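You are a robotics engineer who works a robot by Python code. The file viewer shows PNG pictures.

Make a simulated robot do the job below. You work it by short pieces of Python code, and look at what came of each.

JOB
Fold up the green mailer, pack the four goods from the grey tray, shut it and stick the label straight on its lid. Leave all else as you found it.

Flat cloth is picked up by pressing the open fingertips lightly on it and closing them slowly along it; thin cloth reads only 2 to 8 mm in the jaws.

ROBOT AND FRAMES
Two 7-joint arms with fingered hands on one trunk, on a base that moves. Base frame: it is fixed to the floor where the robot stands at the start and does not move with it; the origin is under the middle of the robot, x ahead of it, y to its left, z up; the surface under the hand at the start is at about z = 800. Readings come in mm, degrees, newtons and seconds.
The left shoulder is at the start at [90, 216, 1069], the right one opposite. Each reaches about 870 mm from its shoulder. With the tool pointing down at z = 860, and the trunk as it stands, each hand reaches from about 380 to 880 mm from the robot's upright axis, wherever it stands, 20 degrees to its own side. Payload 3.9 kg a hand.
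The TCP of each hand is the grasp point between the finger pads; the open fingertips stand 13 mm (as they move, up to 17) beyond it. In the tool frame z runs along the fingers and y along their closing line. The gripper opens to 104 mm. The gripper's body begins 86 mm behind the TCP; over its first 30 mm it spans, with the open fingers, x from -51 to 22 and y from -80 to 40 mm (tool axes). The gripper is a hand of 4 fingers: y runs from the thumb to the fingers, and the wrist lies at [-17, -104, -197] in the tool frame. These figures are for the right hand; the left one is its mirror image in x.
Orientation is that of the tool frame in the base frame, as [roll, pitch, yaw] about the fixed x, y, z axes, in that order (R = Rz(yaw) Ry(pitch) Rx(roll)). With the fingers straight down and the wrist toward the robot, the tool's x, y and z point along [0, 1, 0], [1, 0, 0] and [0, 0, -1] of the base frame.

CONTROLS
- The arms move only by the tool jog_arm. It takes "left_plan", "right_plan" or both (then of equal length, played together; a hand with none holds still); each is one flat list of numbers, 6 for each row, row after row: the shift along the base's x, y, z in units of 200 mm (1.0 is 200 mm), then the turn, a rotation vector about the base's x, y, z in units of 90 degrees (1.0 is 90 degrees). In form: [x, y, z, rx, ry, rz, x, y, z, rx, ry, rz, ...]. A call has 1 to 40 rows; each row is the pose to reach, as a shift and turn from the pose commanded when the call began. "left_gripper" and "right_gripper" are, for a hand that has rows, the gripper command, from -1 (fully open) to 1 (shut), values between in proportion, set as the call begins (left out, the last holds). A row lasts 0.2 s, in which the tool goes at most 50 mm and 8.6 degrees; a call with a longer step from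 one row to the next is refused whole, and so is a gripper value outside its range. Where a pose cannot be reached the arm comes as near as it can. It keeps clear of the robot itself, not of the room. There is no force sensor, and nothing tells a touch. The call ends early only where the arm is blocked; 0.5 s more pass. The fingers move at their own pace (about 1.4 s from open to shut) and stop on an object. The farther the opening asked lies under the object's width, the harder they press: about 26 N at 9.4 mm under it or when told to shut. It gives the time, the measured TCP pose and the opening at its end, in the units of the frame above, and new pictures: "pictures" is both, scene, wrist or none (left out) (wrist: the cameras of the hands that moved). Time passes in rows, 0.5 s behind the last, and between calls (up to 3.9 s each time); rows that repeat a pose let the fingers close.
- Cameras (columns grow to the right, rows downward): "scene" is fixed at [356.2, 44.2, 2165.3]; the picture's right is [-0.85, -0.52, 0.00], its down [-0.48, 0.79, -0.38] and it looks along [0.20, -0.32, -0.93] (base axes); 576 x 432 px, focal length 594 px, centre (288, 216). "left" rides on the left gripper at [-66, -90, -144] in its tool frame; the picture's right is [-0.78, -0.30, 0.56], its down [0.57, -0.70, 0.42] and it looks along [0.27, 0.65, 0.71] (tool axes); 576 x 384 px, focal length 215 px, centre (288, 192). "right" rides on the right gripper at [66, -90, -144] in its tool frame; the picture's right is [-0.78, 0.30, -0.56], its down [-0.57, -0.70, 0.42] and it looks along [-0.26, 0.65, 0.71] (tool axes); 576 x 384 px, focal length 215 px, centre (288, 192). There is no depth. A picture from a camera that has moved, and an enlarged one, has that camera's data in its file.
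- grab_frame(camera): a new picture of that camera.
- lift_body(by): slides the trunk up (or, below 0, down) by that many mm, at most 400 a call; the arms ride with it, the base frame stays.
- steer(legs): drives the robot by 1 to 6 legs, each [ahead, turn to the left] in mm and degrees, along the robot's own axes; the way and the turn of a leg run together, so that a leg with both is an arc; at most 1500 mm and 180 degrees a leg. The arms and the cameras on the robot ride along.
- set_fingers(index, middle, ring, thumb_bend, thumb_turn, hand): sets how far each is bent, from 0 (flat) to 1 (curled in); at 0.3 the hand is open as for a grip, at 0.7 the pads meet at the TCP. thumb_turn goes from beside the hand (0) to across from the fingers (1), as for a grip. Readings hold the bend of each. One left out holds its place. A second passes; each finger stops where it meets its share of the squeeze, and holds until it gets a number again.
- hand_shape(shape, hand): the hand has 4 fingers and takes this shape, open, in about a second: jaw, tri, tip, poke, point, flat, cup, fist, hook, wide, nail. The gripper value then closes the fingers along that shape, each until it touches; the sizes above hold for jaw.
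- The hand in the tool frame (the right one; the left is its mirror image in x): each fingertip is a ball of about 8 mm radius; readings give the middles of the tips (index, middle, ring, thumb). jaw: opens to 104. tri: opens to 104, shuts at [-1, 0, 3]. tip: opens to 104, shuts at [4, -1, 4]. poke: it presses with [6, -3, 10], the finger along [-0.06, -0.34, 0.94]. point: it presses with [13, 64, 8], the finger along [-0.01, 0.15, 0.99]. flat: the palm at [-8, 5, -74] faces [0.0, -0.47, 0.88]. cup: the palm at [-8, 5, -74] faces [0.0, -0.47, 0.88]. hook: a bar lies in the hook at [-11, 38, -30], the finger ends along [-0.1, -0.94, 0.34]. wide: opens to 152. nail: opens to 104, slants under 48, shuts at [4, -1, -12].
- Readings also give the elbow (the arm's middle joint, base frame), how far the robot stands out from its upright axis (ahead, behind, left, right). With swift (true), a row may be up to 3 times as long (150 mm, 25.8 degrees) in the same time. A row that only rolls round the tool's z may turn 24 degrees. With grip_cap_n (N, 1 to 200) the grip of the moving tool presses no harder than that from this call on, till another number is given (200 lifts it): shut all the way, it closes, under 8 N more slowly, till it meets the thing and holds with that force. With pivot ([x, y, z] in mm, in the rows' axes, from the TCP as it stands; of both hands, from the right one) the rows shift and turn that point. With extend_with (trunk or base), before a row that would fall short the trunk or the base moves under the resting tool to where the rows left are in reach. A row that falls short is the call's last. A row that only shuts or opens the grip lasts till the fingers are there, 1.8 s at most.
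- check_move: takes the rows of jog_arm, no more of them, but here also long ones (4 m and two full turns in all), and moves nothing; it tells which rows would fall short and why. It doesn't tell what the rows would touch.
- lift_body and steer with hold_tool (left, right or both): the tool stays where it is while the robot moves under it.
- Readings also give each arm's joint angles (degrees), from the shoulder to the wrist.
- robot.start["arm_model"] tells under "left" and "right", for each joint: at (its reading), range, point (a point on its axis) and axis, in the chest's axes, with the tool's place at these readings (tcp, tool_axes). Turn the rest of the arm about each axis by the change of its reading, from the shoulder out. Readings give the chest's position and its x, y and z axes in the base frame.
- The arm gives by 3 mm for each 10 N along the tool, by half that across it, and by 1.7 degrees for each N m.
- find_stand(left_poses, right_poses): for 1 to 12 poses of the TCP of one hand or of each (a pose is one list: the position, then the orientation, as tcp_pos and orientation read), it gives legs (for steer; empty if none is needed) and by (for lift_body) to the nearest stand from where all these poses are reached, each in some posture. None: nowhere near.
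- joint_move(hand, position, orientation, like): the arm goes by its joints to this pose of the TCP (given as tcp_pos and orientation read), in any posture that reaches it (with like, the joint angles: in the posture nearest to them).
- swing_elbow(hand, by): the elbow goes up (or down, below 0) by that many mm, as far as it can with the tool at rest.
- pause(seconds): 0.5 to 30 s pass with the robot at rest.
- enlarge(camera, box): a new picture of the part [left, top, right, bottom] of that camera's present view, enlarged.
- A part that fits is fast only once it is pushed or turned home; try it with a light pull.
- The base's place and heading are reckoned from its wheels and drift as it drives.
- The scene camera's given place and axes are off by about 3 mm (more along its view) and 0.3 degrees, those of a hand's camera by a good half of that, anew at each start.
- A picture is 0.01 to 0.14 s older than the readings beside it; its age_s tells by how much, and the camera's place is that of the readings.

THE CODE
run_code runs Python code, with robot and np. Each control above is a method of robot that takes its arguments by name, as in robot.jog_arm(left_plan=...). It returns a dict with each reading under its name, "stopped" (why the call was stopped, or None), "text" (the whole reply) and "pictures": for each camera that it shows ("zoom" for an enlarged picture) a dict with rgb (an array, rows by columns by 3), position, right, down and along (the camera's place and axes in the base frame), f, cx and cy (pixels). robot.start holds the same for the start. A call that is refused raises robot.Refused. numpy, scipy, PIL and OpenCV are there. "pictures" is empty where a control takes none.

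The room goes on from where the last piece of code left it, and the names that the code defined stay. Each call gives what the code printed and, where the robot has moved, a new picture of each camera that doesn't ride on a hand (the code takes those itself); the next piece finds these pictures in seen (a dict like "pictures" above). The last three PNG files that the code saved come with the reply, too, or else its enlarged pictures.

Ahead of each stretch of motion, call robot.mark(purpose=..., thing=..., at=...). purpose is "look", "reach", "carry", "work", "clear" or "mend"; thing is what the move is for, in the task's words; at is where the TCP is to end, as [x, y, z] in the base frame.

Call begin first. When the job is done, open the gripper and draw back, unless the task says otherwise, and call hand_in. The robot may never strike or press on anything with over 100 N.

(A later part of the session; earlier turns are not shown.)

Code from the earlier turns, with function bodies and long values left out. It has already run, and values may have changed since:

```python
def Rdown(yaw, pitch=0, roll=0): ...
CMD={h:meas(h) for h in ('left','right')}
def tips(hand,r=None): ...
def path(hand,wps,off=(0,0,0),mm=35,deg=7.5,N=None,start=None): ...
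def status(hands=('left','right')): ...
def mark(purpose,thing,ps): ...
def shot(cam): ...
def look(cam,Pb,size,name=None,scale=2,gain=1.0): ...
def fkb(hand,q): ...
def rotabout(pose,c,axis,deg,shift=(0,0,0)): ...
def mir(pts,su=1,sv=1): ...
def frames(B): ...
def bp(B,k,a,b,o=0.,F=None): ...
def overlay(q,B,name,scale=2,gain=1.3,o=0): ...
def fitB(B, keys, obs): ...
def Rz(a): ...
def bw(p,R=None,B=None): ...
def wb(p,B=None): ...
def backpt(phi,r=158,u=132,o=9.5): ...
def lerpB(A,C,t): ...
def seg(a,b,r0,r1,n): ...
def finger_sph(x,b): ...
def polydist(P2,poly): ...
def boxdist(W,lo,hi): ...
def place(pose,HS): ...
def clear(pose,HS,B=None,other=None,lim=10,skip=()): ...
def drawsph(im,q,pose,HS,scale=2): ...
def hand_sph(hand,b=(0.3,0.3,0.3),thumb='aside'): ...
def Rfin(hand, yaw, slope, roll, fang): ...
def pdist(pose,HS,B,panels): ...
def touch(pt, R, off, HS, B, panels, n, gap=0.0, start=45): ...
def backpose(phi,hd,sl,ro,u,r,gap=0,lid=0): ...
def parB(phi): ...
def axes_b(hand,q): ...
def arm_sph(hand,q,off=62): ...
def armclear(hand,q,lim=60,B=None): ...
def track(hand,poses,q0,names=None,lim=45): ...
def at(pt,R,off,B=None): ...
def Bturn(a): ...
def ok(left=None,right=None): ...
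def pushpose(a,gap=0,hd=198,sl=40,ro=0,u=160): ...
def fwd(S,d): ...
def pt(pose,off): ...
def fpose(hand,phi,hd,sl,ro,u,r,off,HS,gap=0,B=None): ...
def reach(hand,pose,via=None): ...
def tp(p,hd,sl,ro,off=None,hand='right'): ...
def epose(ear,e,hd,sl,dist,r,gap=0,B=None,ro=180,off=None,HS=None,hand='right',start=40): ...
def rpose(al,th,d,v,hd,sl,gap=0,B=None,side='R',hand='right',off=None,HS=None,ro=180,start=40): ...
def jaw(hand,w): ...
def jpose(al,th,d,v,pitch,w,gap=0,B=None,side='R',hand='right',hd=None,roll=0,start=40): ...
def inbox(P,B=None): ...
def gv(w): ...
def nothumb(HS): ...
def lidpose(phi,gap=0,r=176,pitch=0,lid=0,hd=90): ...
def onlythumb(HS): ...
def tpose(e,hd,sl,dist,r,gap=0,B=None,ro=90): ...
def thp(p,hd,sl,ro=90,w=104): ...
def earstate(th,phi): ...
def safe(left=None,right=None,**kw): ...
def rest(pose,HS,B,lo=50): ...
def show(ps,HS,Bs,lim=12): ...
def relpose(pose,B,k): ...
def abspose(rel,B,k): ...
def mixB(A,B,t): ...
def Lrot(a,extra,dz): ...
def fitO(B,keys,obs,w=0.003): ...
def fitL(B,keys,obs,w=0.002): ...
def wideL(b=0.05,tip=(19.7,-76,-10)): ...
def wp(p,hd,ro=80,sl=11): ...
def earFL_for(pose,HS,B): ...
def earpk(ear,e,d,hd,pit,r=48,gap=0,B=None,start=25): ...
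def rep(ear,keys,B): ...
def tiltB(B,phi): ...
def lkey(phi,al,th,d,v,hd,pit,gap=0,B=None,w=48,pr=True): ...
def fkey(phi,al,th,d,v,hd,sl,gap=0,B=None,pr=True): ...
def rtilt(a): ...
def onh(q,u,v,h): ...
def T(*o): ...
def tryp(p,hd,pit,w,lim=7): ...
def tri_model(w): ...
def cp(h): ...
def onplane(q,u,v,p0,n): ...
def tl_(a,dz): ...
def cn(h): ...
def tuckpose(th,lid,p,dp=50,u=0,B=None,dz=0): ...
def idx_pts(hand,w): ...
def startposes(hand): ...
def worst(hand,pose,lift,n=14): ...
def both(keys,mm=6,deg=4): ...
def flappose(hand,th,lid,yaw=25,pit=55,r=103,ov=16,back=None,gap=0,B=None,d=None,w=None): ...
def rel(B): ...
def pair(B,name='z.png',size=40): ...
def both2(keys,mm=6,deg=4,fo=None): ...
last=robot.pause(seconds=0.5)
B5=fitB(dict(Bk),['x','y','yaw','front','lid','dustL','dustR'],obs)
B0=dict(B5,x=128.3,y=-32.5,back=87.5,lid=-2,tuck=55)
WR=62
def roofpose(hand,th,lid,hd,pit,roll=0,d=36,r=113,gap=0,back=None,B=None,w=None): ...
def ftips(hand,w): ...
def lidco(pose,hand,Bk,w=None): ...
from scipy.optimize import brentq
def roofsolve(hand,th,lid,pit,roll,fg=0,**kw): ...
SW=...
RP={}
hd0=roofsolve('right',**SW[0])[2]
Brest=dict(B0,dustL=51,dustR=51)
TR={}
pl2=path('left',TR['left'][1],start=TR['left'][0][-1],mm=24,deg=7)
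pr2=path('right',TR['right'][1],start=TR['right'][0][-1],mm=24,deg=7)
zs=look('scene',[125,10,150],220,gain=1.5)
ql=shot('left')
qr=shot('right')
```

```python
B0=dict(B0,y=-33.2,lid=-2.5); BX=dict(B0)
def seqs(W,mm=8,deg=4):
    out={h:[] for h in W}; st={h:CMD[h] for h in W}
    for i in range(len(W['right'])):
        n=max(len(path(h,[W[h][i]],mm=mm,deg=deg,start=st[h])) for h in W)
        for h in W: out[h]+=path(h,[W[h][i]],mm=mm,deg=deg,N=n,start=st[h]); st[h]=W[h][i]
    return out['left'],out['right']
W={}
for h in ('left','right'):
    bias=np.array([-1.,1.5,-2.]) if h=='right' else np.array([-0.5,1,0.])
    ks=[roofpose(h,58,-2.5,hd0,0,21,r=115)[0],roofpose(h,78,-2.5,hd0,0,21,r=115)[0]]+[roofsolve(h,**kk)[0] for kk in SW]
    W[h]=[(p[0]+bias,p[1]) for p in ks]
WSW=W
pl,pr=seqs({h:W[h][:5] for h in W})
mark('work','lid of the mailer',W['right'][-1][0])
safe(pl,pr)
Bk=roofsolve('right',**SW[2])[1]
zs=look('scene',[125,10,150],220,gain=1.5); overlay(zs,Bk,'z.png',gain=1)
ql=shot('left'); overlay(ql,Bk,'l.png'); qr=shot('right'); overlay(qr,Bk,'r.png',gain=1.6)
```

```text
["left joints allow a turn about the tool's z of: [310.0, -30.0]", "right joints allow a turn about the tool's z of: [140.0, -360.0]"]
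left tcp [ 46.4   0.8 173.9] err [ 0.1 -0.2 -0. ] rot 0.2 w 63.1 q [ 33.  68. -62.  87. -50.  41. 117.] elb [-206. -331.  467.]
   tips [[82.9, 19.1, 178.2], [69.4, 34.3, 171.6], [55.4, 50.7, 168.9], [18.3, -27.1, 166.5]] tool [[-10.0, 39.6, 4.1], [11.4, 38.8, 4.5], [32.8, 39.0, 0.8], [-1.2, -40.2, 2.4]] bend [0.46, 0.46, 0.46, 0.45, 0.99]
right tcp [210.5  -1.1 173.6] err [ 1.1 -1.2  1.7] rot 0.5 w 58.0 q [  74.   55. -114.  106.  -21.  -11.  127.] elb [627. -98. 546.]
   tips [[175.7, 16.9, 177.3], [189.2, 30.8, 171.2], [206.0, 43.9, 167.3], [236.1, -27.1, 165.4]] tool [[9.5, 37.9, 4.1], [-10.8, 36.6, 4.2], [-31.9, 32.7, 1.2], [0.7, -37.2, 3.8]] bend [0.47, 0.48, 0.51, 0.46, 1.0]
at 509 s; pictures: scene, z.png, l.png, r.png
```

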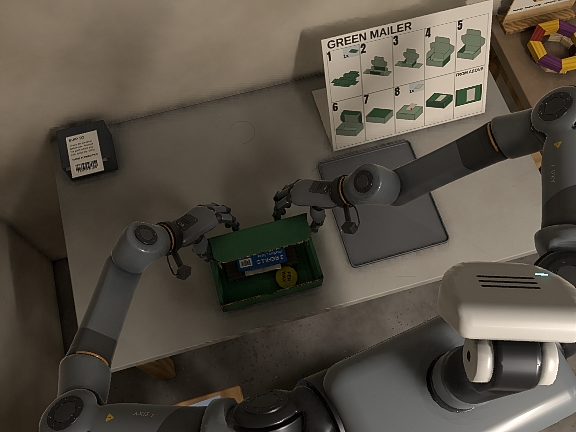

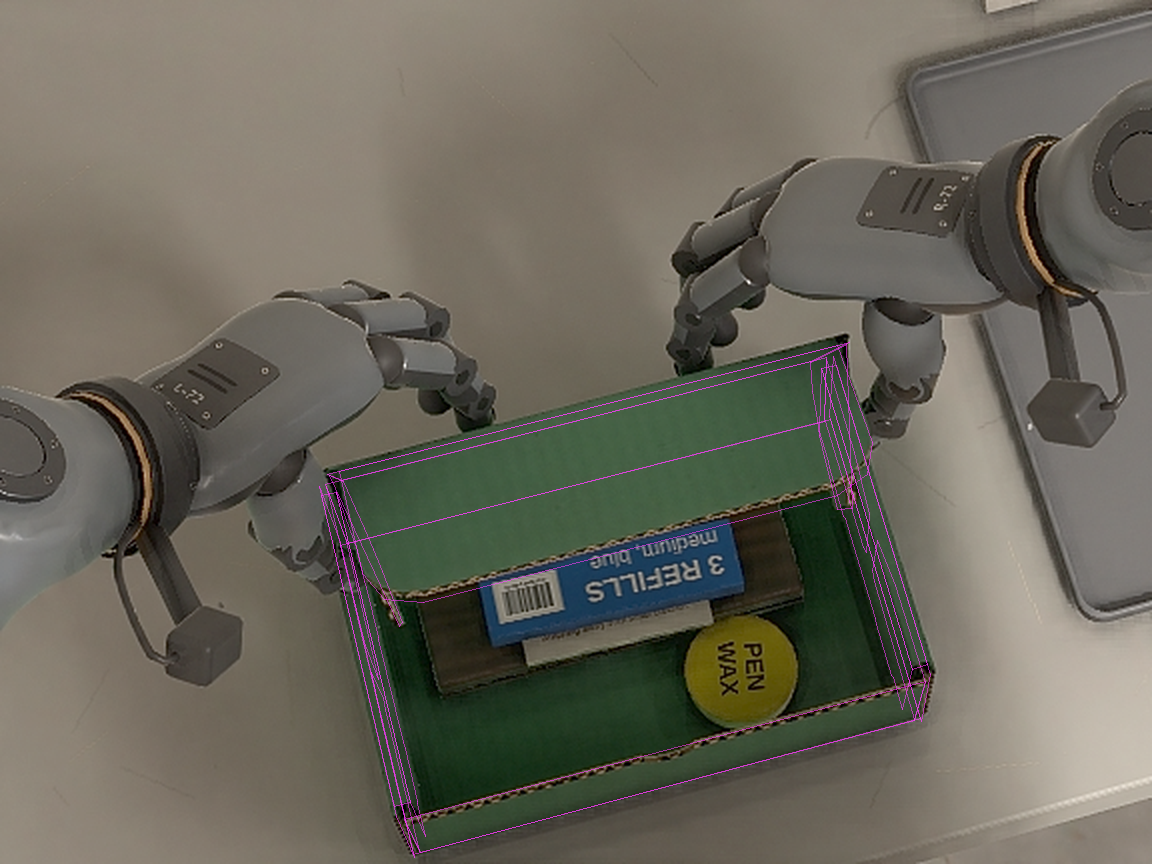

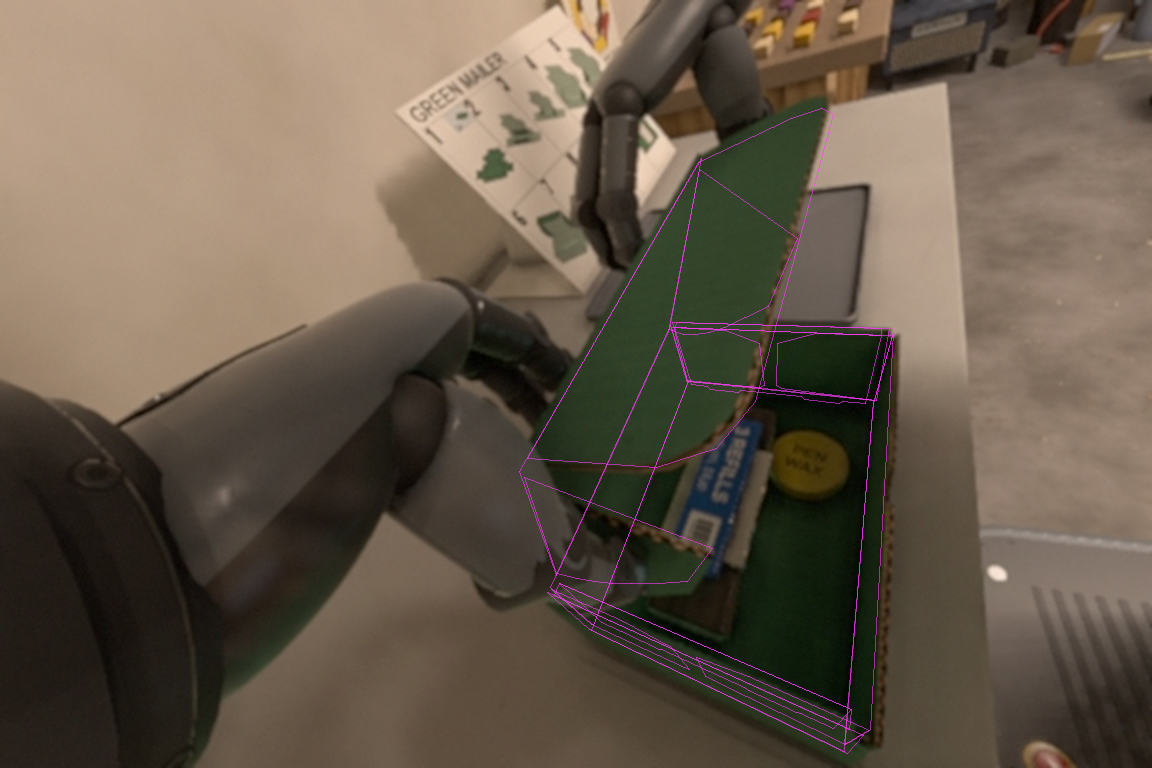

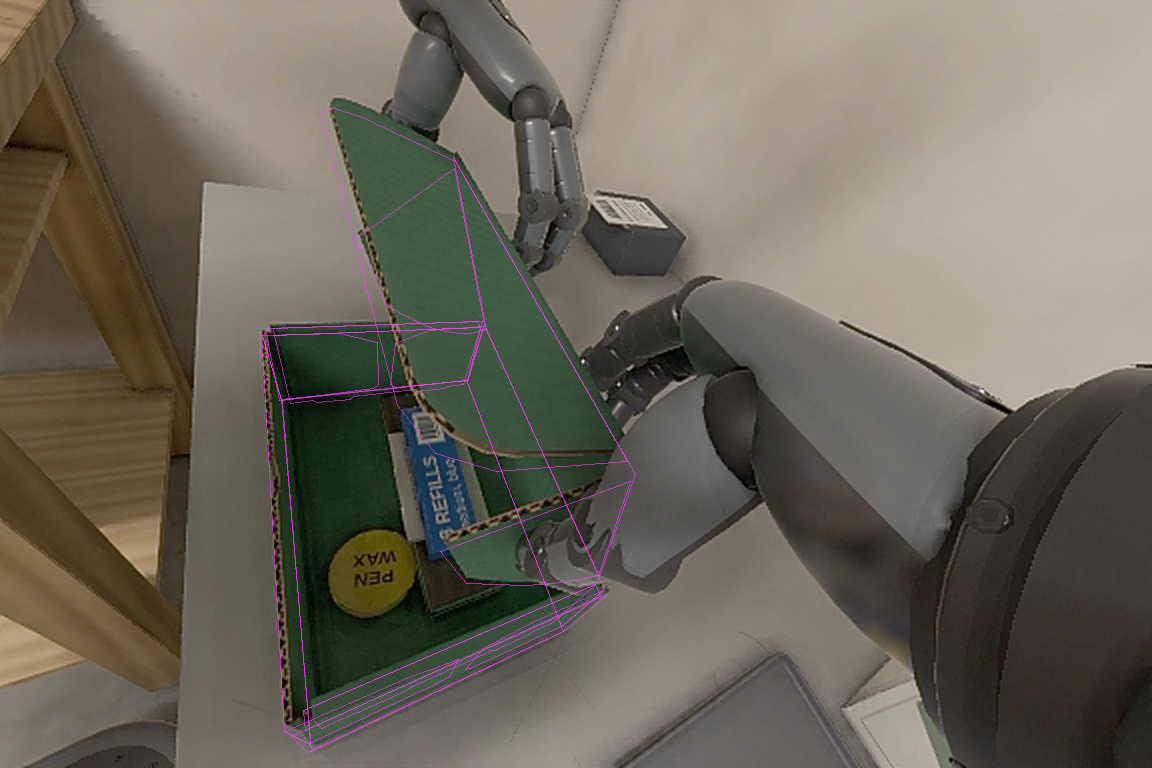

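```python
pl,pr=seqs({h:WSW[h][5:] for h in WSW})
safe(pl,pr)
Bk=roofsolve('right',**SW[4])[1]
zs=look('scene',[125,-40,100],220,gain=1.5); overlay(zs,Bk,'z.png',gain=1)
ql=shot('left'); overlay(ql,Bk,'l.png'); qr=shot('right'); overlay(qr,Bk,'r.png',gain=1.6)
```

```text
["left joints allow a turn about the tool's z of: [360.0, -190.0]", "right joints allow a turn about the tool's z of: [0.0, -300.0]"]
left tcp [ 44.2 -45.7 119.2] err [-1.3  0.1 -0.1] rot 0.6 w 60.3 q [  9.  60. -47.  85. -37.  43.  78.] elb [-191. -405.  400.]
   tips [[80.3, -33.2, 134.2], [67.6, -16.3, 129.7], [53.2, -0.3, 127.7], [17.6, -65.0, 100.5]] tool [[-10.0, 39.6, 4.1], [11.4, 37.1, 4.0], [32.6, 34.0, 0.7], [0.1, -37.7, 2.8]] bend [0.46, 0.47, 0.5, 0.47, 1.0]
right tcp [211.3 -48.4 119.6] err [ 1.9 -1.7  2.3] rot 1.1 w 61.4 q [ 22.  50. -70.  98. -71.  -2. 125.] elb [ 679. -229.  380.]
   tips [[176.6, -36.2, 133.4], [187.7, -19.7, 129.3], [204.5, -4.8, 126.4], [238.9, -68.2, 101.5]] tool [[9.5, 37.9, 4.1], [-10.8, 36.6, 4.2], [-32.3, 30.8, 0.6], [-0.3, -38.4, 2.2]] bend [0.46, 0.48, 0.52, 0.45, 1.0]
at 511 s; pictures: scene, z.png, l.png, r.png
```

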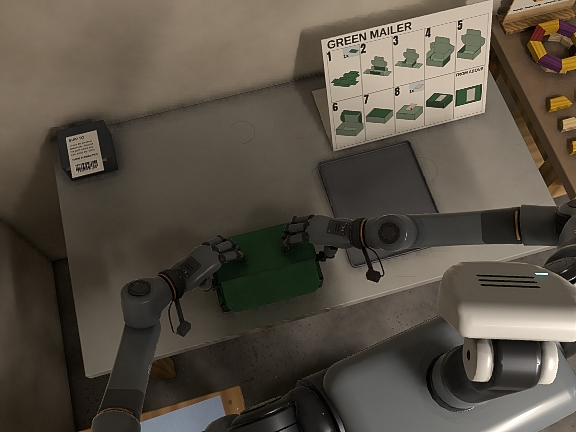

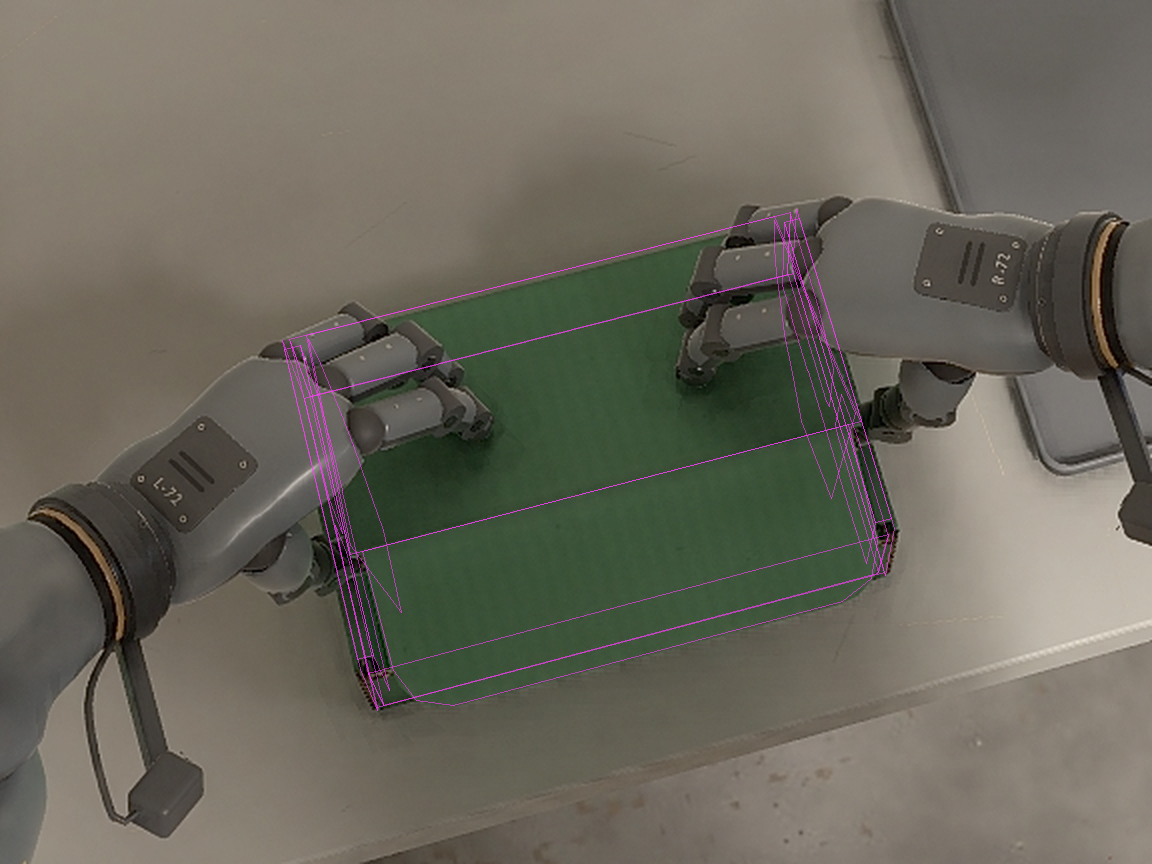

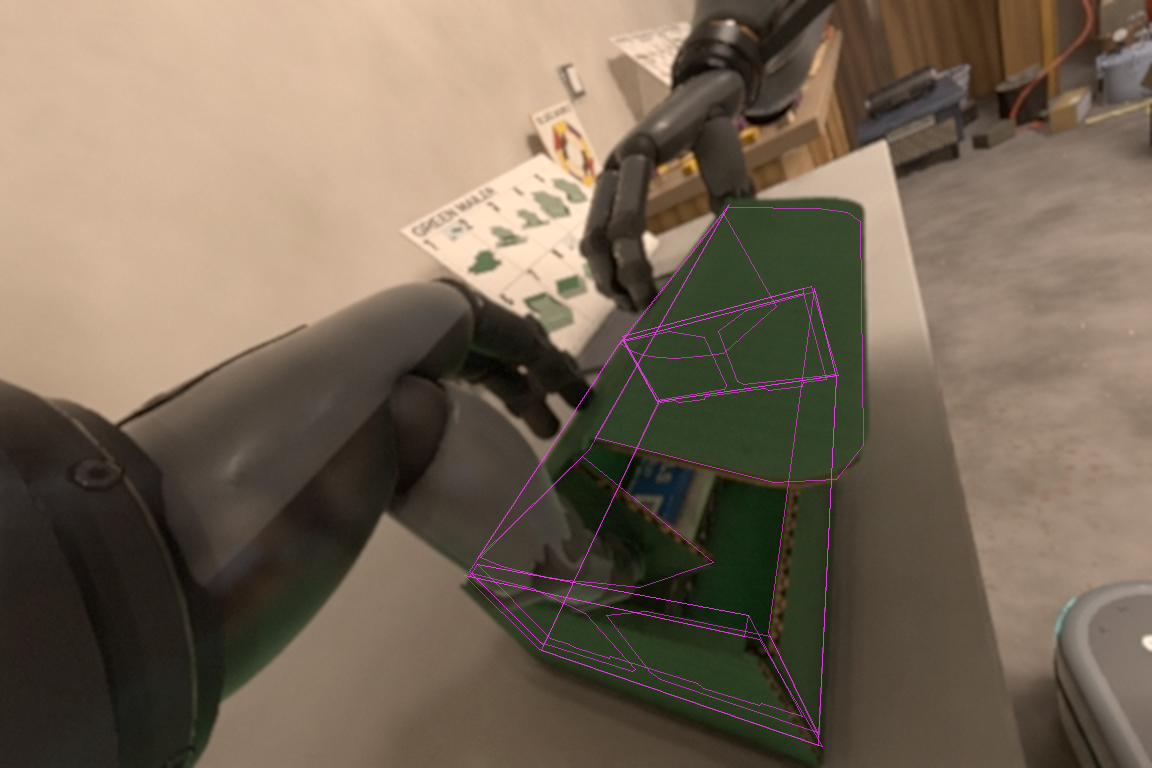

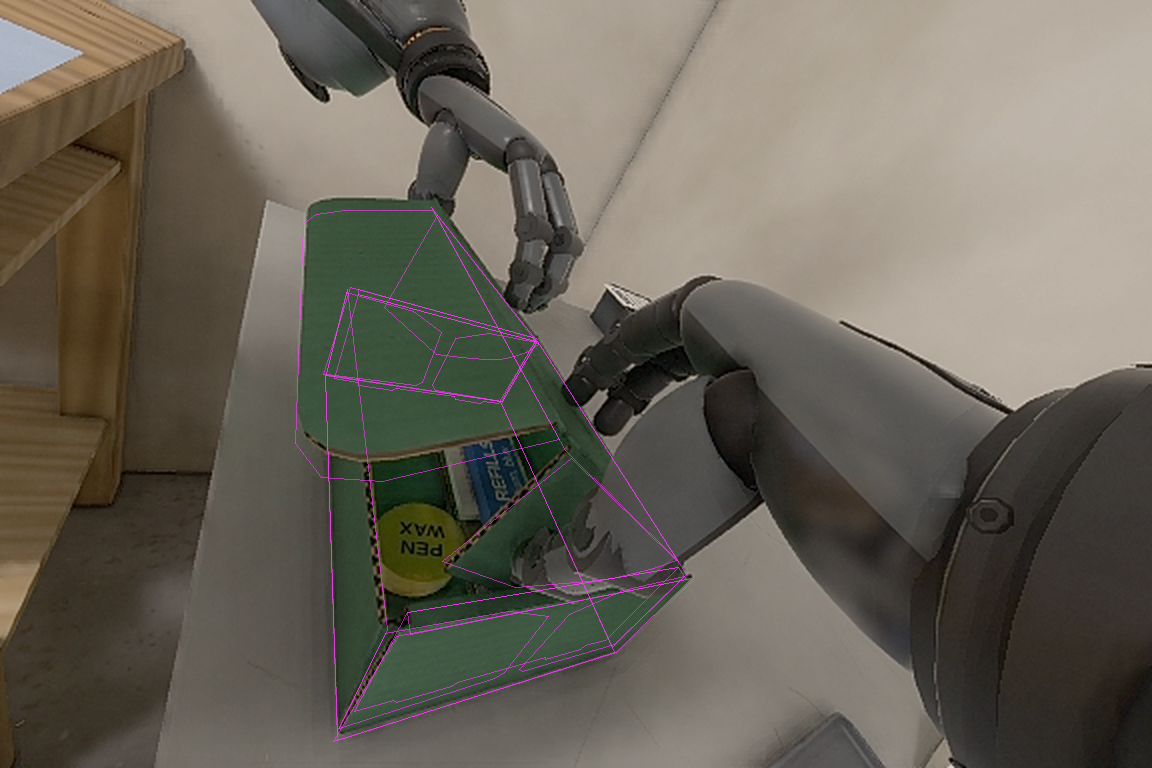

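```python
obs=[(zs,'outR',193.5,-76.5,892,520),(zs,'front',114.5,-150.5,890,538),(zs,'front',-114.5,-150.5,368,675),(zs,'front',-114.5,-75,378,708),(zs,'front',114.5,-75,886,573),(zs,'lid',-107,296,354,553),(zs,'lid',107,296,858,422),
(qr,'front',114.5,-150.5,385,628),(qr,'front',114.5,-75,338,732),(qr,'outR',193.5,76.5,688,578),(qr,'base',117.5,75,614,652),(qr,'dustR',173,267,446,565),(qr,'lid',107,296,561,426),(qr,'lid',-107,296,432,202),(qr,'tuck',-82,366,308,217),(qr,'tuck',82,366,304,432),
(ql,'front',-114.5,-150.5,772,648),(ql,'front',-114.5,-75,822,762),(ql,'outL',-193.5,76.5,466,585),(ql,'lid',107,296,727,200),(ql,'lid',-107,296,596,438),(ql,'tuck',82,366,864,215),(ql,'tuck',-82,366,870,435),(ql,'dustL',-173,267,712,562)]
B6=fitB(dict(Bk,tuck=52),['x','y','yaw','front','back','lid','tuck','dustL','dustR'],obs)
B0=dict(B6); BX=dict(B6)
print('hinge',inbox(bp(B0,'lid',0,150)).round(1),'front top',inbox(bp(B0,'front',0,-150.5)).round(1),'crease',inbox(bp(B0,'lid',0,296)).round(1))
WT=56
def tkpose(th,lid,fg,d=45,u=2,tg=0,w=None,B=None,pit=None):
    w=w or WT; Bk=dict(B or B0,tuck=th,lid=lid); T_=bp(Bk,'tuck',u,296+d,-(9.3+tg))
    def mk(p):
        R=Rz(Bk['yaw'])@Rdown(90,p); return (T_-R@np.array([0,-w/2-8,3.]),R)
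    if pit is None: pit=brentq(lambda p: lidco(mk(p),'right',Bk,w)[:2,2].max()+9.3+fg,-20,75)
    return mk(pit),Bk,pit
L0=B0['lid']
for kk in [dict(th=52,lid=L0,fg=6,tg=4),dict(th=70,lid=L0,fg=4),dict(th=88,lid=L0,fg=2),dict(th=106,lid=L0+1.5,fg=0),dict(th=104,lid=L0+10,fg=0)]:
    p,Bk,pit=tkpose(**kk); print(kk,round(pit,1),inbox(p[0]).round(),lidco(p,'right',Bk,WT)[1].round(),'tip',inbox(bp(Bk,'tuck',0,366)).round(),clear(p,jaw('right',WT)[0],Bk,lim=10,other=((CMD['left'][0]+[-9,0,0],CMD['left'][1]),jaw('left',62)[0])))
```

```text
{'x': 126.4, 'y': -34.2, 'yaw': -0.3, 'front': 87.1, 'back': 90.4, 'lid': 57.0, 'tuck': 56.6, 'dustL': 99.4, 'dustR': 95.3} res mm [ 4.4  1.8  1.7  1.7  5.3  3.3  1.1  1.1  2.9  2.   2.6  2.   4.3  1.2
  3.3  2.2  3.5 10.6  3.6  0.2  4.1  3.2  1.8  1.8]
hinge [-0.  74.5 76.5] front top [  0.  -78.8  76.9] crease [ -0.  -48.4 155.3]
{'th': 52, 'lid': np.float64(56.98854187838865), 'fg': 6, 'tg': 4} 4.4 [  2. -60. 159.] [ 13. 126. -15.] tip [  -0. -114.  132.] {'indextip/lid': 6, 'middletip/lid': 6, 'ringtip/lid': 8, 'thumbtip/tuck': 4}
{'th': 70, 'lid': np.float64(56.98854187838865), 'fg': 4} 14.8 [  2. -56. 147.] [ 13. 121. -13.] tip [  -0. -104.  113.] {'index/lid': 9, 'indextip/lid': 4, 'middletip/lid': 4, 'ringtip/lid': 6, 'thumbtip/tuck': 0}
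{'th': 88, 'lid': np.float64(56.98854187838865), 'fg': 2} 19.1 [  2. -49. 138.] [ 13. 112. -11.] tip [ -0. -88.  98.] {'index/lid': 7, 'indextip/lid': 2, 'middle/lid': 10, 'middletip/lid': 2, 'ring/lid': 10, 'ringtip/lid': 4, 'thumbtip/tuck': 0}
{'th': 106, 'lid': np.float64(58.48854187838865), 'fg': 0} 19.6 [  2. -38. 126.] [13. 96. -9.] tip [ -0. -69.  84.] {'index/lid': 5, 'indextip/lid': 0, 'middle/lid': 8, 'middletip/lid': 0, 'ring/lid': 8, 'ringtip/lid': 2, 'thumb/tuck': 9, 'thumbtip/tuck': 0}
{'th': 104, 'lid': np.float64(66.98854187838865), 'fg': 0} 28.2 [  2. -46. 109.] [13. 98. -9.] tip [ -0. -71.  64.] {'thumbtip/front': 4, 'index/lid': 5, 'indextip/lid': 0, 'middle/lid': 8, 'middletip/lid': 0, 'ring/lid': 8, 'ringtip/lid': 2, 'thumb/tuck': 9, 'thumbtip/tuck': 0}
at 511 s; pictures: none, as the robot has not moved
```

```python
Q=Rz(B0['yaw']); Bf=dict(B0,dustL=88,dustR=88)
PLc,RLc=CMD['left']; PRc,RRc=CMD['right']
Lh=(PLc+Q@[-10,0,-1],RLc)
S=tkpose(54,L0,7,tg=5)[0]
RB_=np.array([-1.,1.5,-1.5])
S=(S[0]+RB_,S[1])
pr1=path('right',[(PRc+Q@[10,0,1],RRc)],N=2)
pr2=path('right',[(PRc+Q@[20,-4,28],RRc),(bw([82,-40,180],B=B0),Q@Rdown(125,16,5)),(bw([25,-60,188],B=B0),Q@Rdown(97,6)),(S[0]+[0,-2,12],S[1]),S],start=pr1[-1],mm=24,deg=7.5)
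pl=path('left',[Lh],N=2)
for b in pr1+pr2: print(inbox(b[0]).round(),clear(b,jaw('right',60)[0],Bf,lim=8,other=(Lh,jaw('left',62)[0])))
fold=path('right',[tkpose(70,L0,4)[0],tkpose(88,L0,2)[0],tkpose(106,L0+1.5,0)[0],tkpose(104,L0+10,0)[0]],start=S,mm=8)
print(ok(pl,pr1+pr2+fold))
track('right',pr2[::3]+fold[::4],last['right_joint angles']);
```

```text
[ 88. -12. 118.] {'index/lid': 2, 'indextip/lid': -3, 'middletip/lid': 4, 'thumb/dustR': 4, 'thumbtip/dustR': -3}
[ 93. -12. 118.] {'index/lid': 2, 'indextip/lid': -3, 'middletip/lid': 5, 'thumbtip/dustR': 2}
[101. -15. 139.] {}
[ 99. -21. 152.] {'thumbtip/dustR': 8}
[ 93. -27. 162.] {'thumb/lid': 7, 'thumbtip/lid': 4, 'thumbtip/tuck': 6, 'thumbtip/dustR': 3}
[ 87. -34. 171.] {'thumbtip/lid': 4, 'thumbtip/tuck': 1}
[ 80. -41. 180.] {}
[ 67. -45. 182.] {}
[ 53. -50. 184.] {}
[ 40. -55. 186.] {}
[ 27. -59. 188.] {}
[  9. -60. 176.] {}
[  1. -59. 158.] {'indextip/lid': 8, 'thumbtip/tuck': 6}
every row is in reach
0 0.0 [ 14.  52. -66. 109. -22.  -7.  71.] elb [ 691. -265.  371.] wr [ 401. -110.  265.] {}
1 0.0 [  7.  43. -64. 123. -17. -43.  61.] elb [ 665. -297.  335.] wr [ 344. -168.  322.] {}
2 0.0 [ -2.  17. -62. 118. -30. -71.  55.] elb [ 552. -358.  276.] wr [ 253. -205.  357.] {}
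3 0.0 [  3.   0. -67. 102. -38. -89.  69.] elb [ 465. -345.  272.] wr [ 157. -219.  360.] {}
4 0.0 [  3.  -0. -69.  95. -45. -85.  78.] elb [ 465. -349.  272.] wr [ 144. -234.  321.] {}
5 0.0 [  4.   1. -69.  88. -53. -79.  86.] elb [ 471. -344.  272.] wr [ 144. -238.  279.] {}
at 511 s; pictures: scene
```

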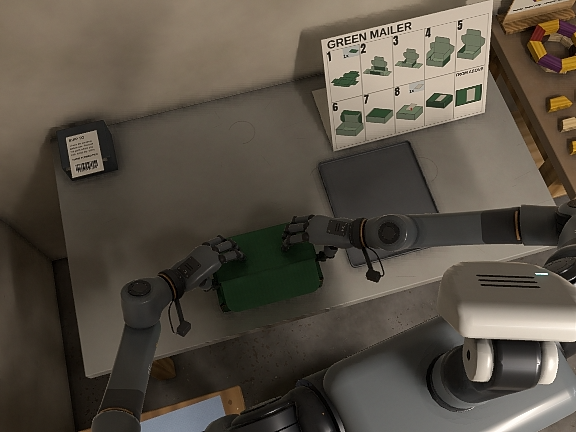

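```python
pr2=path('right',[(PRc+Q@[22,-4,30],RRc),(bw([100,-38,184],B=B0),Q@Rdown(128,16,5)),(bw([30,-60,188],B=B0),Q@Rdown(99,6)),(S[0]+[0,-2,12],S[1]),S],start=pr1[-1],mm=24,deg=7.5)
print([clear(b,jaw('right',60)[0],Bf,lim=8,other=(Lh,jaw('left',62)[0])) for b in pr2])
mark('reach','tuck flap of the mailer',pr2)
safe(pl,pr1,quiet=True)
safe(None,pr2,rg=gv(WT))
status(('left',))
zs=look('scene',[125,-40,100],220,gain=1.5); overlay(zs,Bf,'z.png',gain=1)
ql=shot('left'); overlay(ql,Bf,'l.png'); qr=shot('right'); overlay(qr,Bf,'r.png',gain=1.6)
```

```text
[{}, {}, {}, {}, {}, {}, {}, {}, {}, {}, {'indextip/lid': 8, 'thumbtip/tuck': 6}]
["left joints allow a turn about the tool's z of: [360.0, -200.0]", "right joints allow a turn about the tool's z of: [0.0, -290.0]"]
["right joints allow a turn about the tool's z of: [50.0, -170.0]"]
right tcp [128.3 -93.8 158.6] err [ 1.2 -1.   1.1] rot 1.0 w 54.6 q [  52.   16.  -96.  107.    9. -100.  116.] elb [ 477. -130.  386.]
   tips [[117.5, -57.3, 158.1], [139.6, -57.8, 157.8], [161.1, -57.6, 160.6], [128.9, -129.8, 152.4]] tool [[10.7, 36.3, 3.9], [-11.4, 35.7, 4.1], [-32.9, 36.1, 1.3], [-0.4, -36.4, 2.8]] bend [0.49, 0.49, 0.49, 0.5, 1.0]
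left tcp [ 34.8 -45.2 117.8] err [-0.7  0.5 -0.5] rot 0.3 w 62.5 q [  9.  60. -46.  83. -36.  45.  77.] elb [-189. -405.  404.]
   tips [[70.9, -33.3, 133.5], [60.6, -15.0, 128.6], [47.8, 3.4, 127.7], [6.3, -65.6, 98.5]] tool [[-10.4, 39.6, 3.4], [11.1, 39.3, 4.7], [33.3, 39.0, 1.3], [0.1, -40.0, 2.4]] bend [0.46, 0.46, 0.46, 0.46, 1.0]
at 515 s; pictures: scene, z.png, l.png, r.png
```

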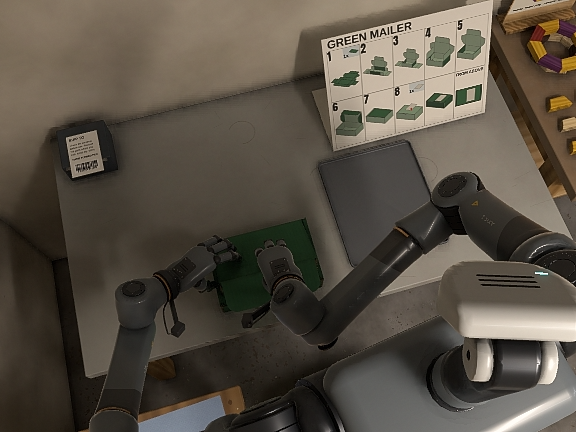

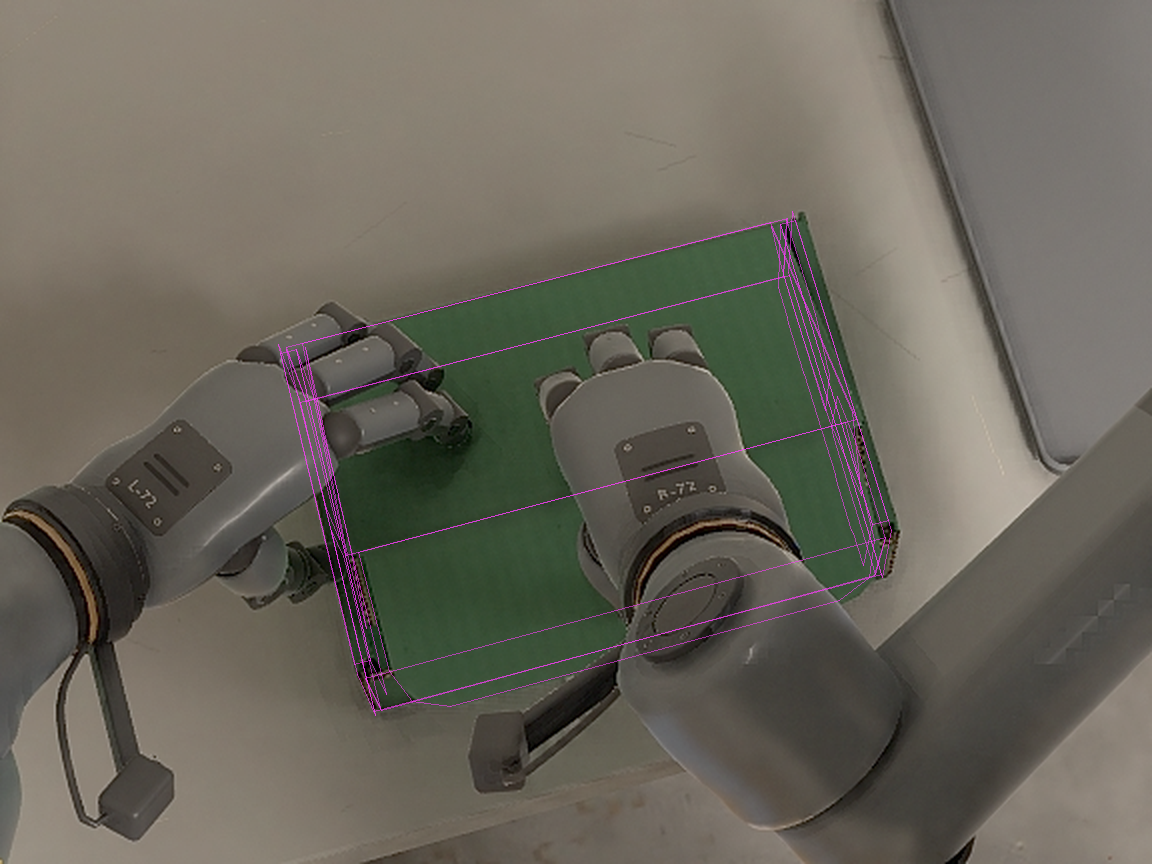

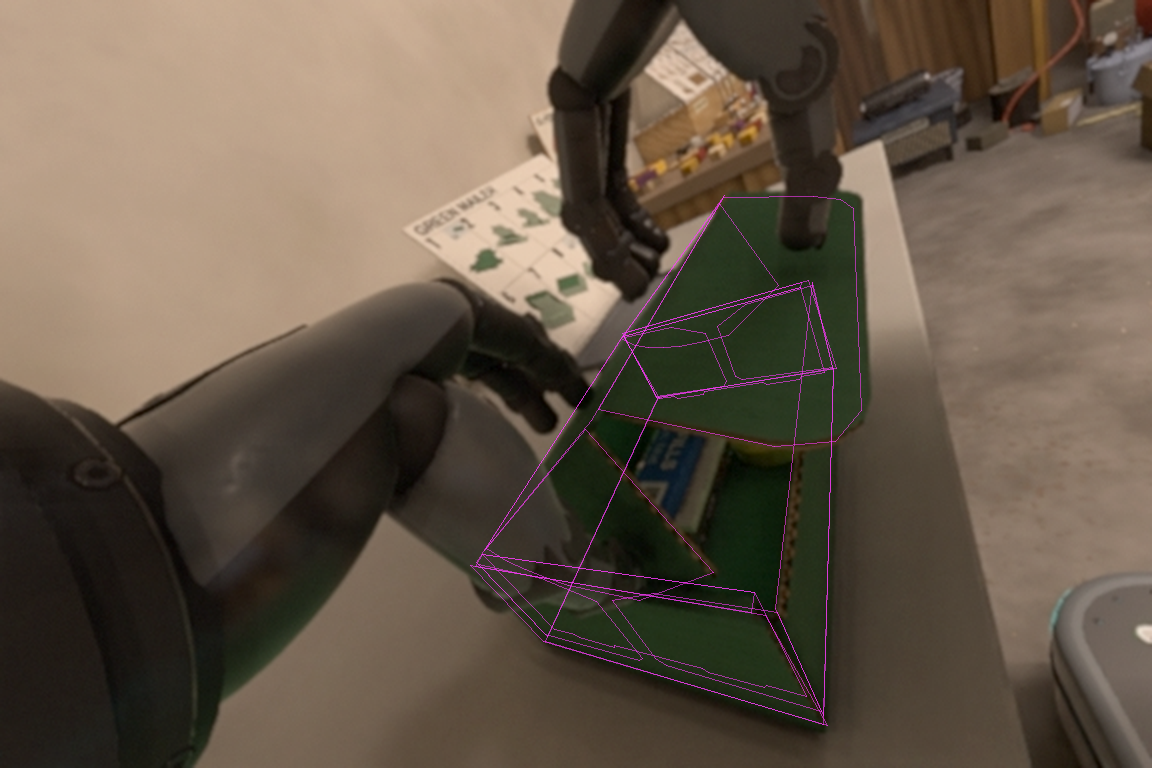

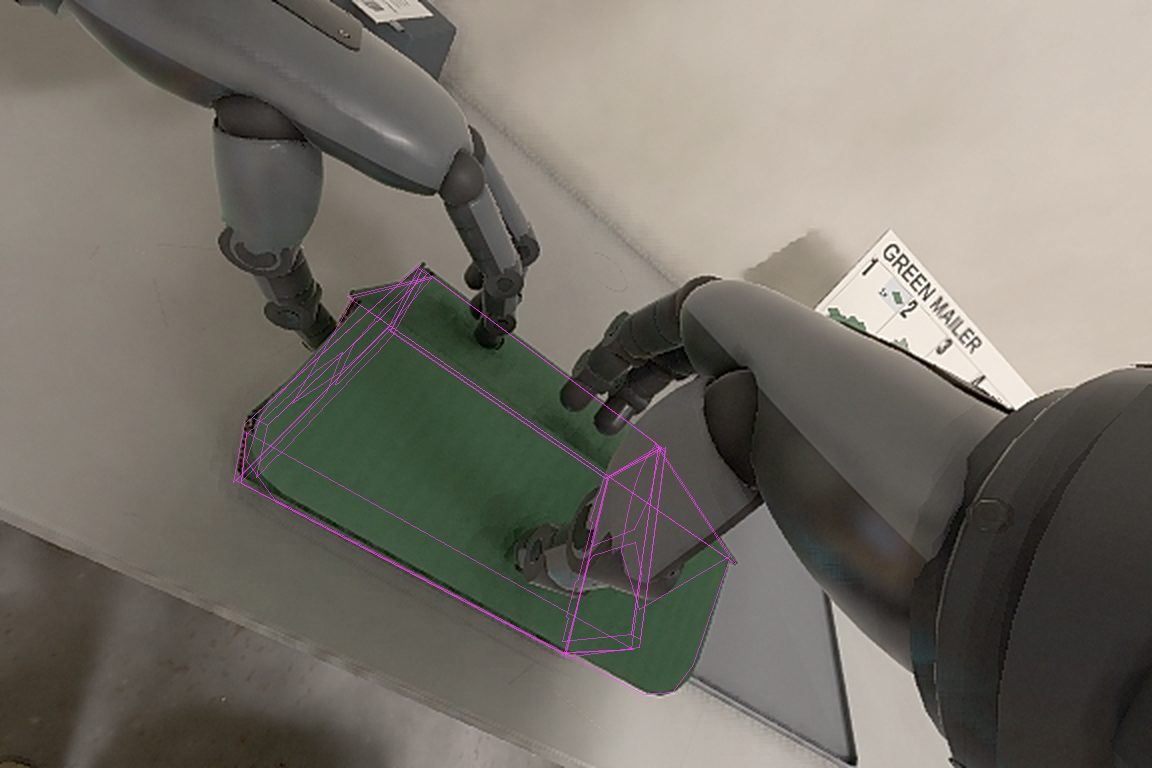

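```python
bias=np.array([-1.,1.5,-1.])
ks=[tkpose(58,L0,5),tkpose(72,L0,4),tkpose(88,L0,2.5),tkpose(106,L0+1.5,0)]
fold=path('right',[(k[0][0]+bias,k[0][1]) for k in ks],mm=6,deg=4)
mark('work','tuck flap of the mailer',fold)
safe(None,fold)
Bk=dict(ks[-1][1],dustL=88,dustR=88)
zs=look('scene',[125,-40,100],220,gain=1.5); overlay(zs,Bk,'z.png',gain=1)
zl=look('left',bw([-40,-60,90],B=B0),260,gain=1.8); overlay(zl,Bk,'l.png',gain=1); qr=shot('right'); overlay(qr,Bk,'r.png',gain=1.8)
```

```text
["right joints allow a turn about the tool's z of: [40.0, -190.0]"]
right tcp [128.6 -73.9 127.6] err [ 1.4 -2.9  2.7] rot 1.0 w 55.8 q [  53.   12. -106.   97.   -2.  -99.  124.] elb [ 462. -136.  379.]
   tips [[117.7, -38.3, 135.5], [139.9, -38.7, 135.2], [161.3, -39.2, 138.0], [129.1, -107.8, 112.5]] tool [[10.7, 36.3, 3.9], [-11.4, 35.7, 4.1], [-32.9, 36.1, 1.3], [-0.3, -36.9, 3.4]] bend [0.48, 0.49, 0.49, 0.49, 1.0]
at 517 s; pictures: scene, z.png, l.png, r.png
```

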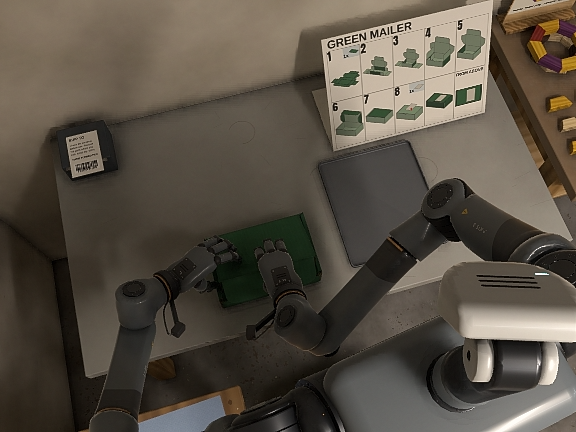

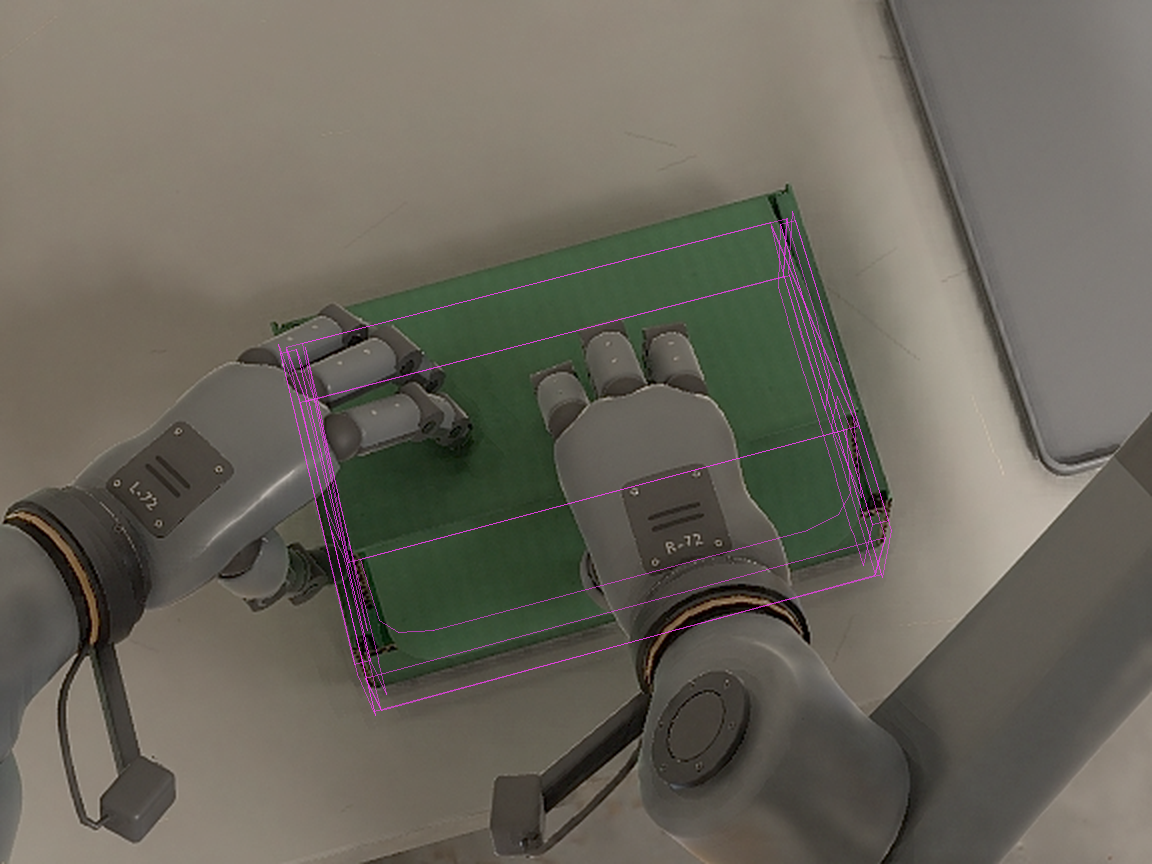

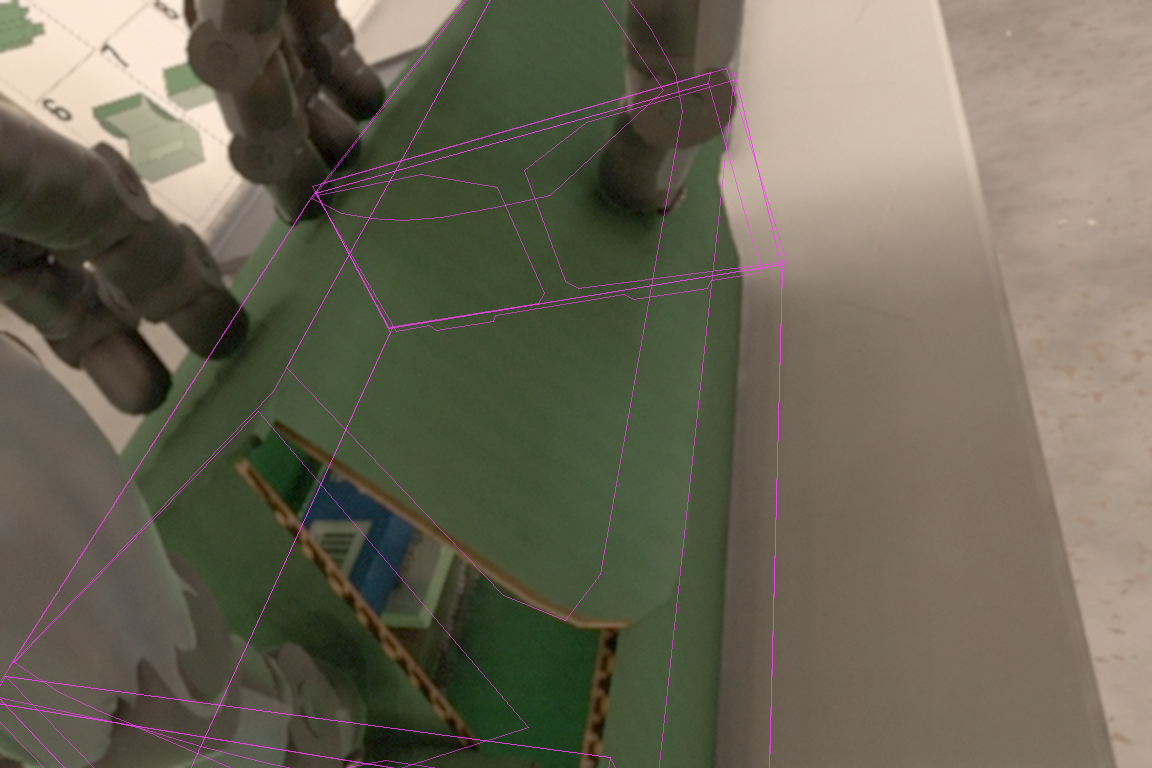

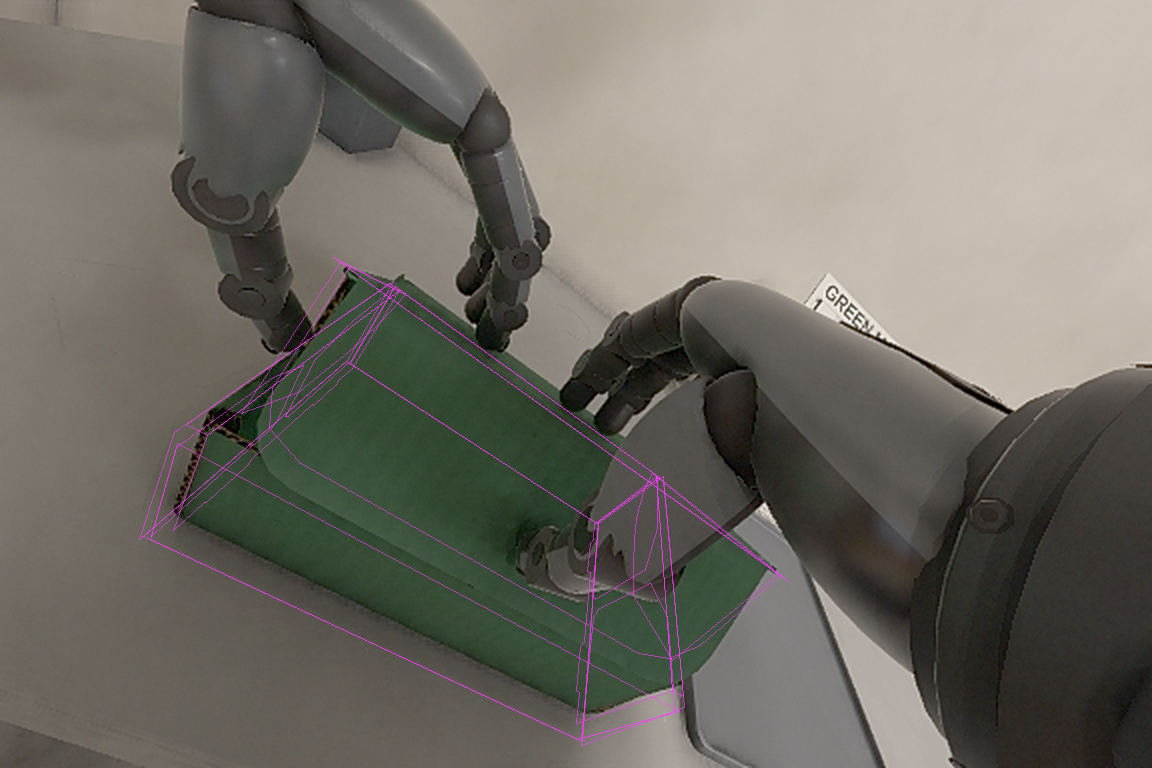

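```python
obs=[(zs,'outR',193.5,76.5,789,185),(zs,'outL',-193.5,76.5,274,325),(zs,'front',114.5,-150.5,884,511),(zs,'front',-114.5,-150.5,362,654),(zs,'front',-114.5,-75,372,687),(zs,'front',114.5,-75,880,546),(zs,'lid',107,296,852,410),(zs,'lid',-107,296,352,546),
(qr,'front',-114.5,-150.5,209,423),(qr,'front',-114.5,-75,178,516),(qr,'front',114.5,-75,592,713),(qr,'lid',107,296,777,570),(qr,'lid',-107,296,349,267),(qr,'tuck',-82,366,283,485),
(zl,'dustL',-173,267,475,748),(zl,'lid',-107,296,262,420),(zl,'tuck',-82,366,672,590),(zl,'tuck',-102,346,575,622)]
B7=fitB(dict(Bk,tuck=86,y=-21),['x','y','yaw','front','back','lid','tuck'],obs)
overlay(zs,B7,'z.png',gain=1); overlay(zl,B7,'l.png',gain=1); overlay(qr,B7,'r.png',gain=1.8)
def report(B):
    print('hinge',inbox(bp(B,'lid',0,150),B).round(1),'front top',inbox(bp(B,'front',0,-150.5),B).round(1),'crease',inbox(bp(B,'lid',0,296),B).round(1),'tip',inbox(bp(B,'tuck',0,366),B).round(1))
    F=frames(B)
    for h in ('left','right'): print(h,'on lid',((tips(h)[:3]-F['lid'][1])@F['lid'][0]-[0,150,0]).round(1).tolist())
    print('R thumb on tuck',((tips('right')[3]-F['tuck'][1])@F['tuck'][0]-[0,296,0]).round(1),'L thumb',inbox(tips('left')[3],B).round(1))
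report(B7)
```

```text
{'x': 127.6, 'y': -22.0, 'yaw': 0.1, 'front': 86.5, 'back': 90.2, 'lid': 62.1, 'tuck': 86.0} res mm [1.5 2.  1.2 0.8 3.2 4.7 1.4 1.7 1.5 2.2 7.  3.9 3.2 0.9 1.8 1.4 4.5 6.1]
hinge [-0.  74.7 76.5] front top [ -0.  -79.6  76.9] crease [ -0.  -54.6 144.3] tip [ -0.  -91.3  84.6]
left on lid [[-56.6, 103.3, -9.9], [-66.8, 84.8, -14.1], [-79.5, 68.0, -21.9]]
right on lid [[-9.8, 108.0, -10.0], [12.3, 108.2, -9.5], [33.8, 110.0, -11.8]]
R thumb on tuck [ 1.4 43.3 -9.9] L thumb [-121.3  -44.1   98. ]
at 517 s; pictures: z.png, l.png, r.png
```

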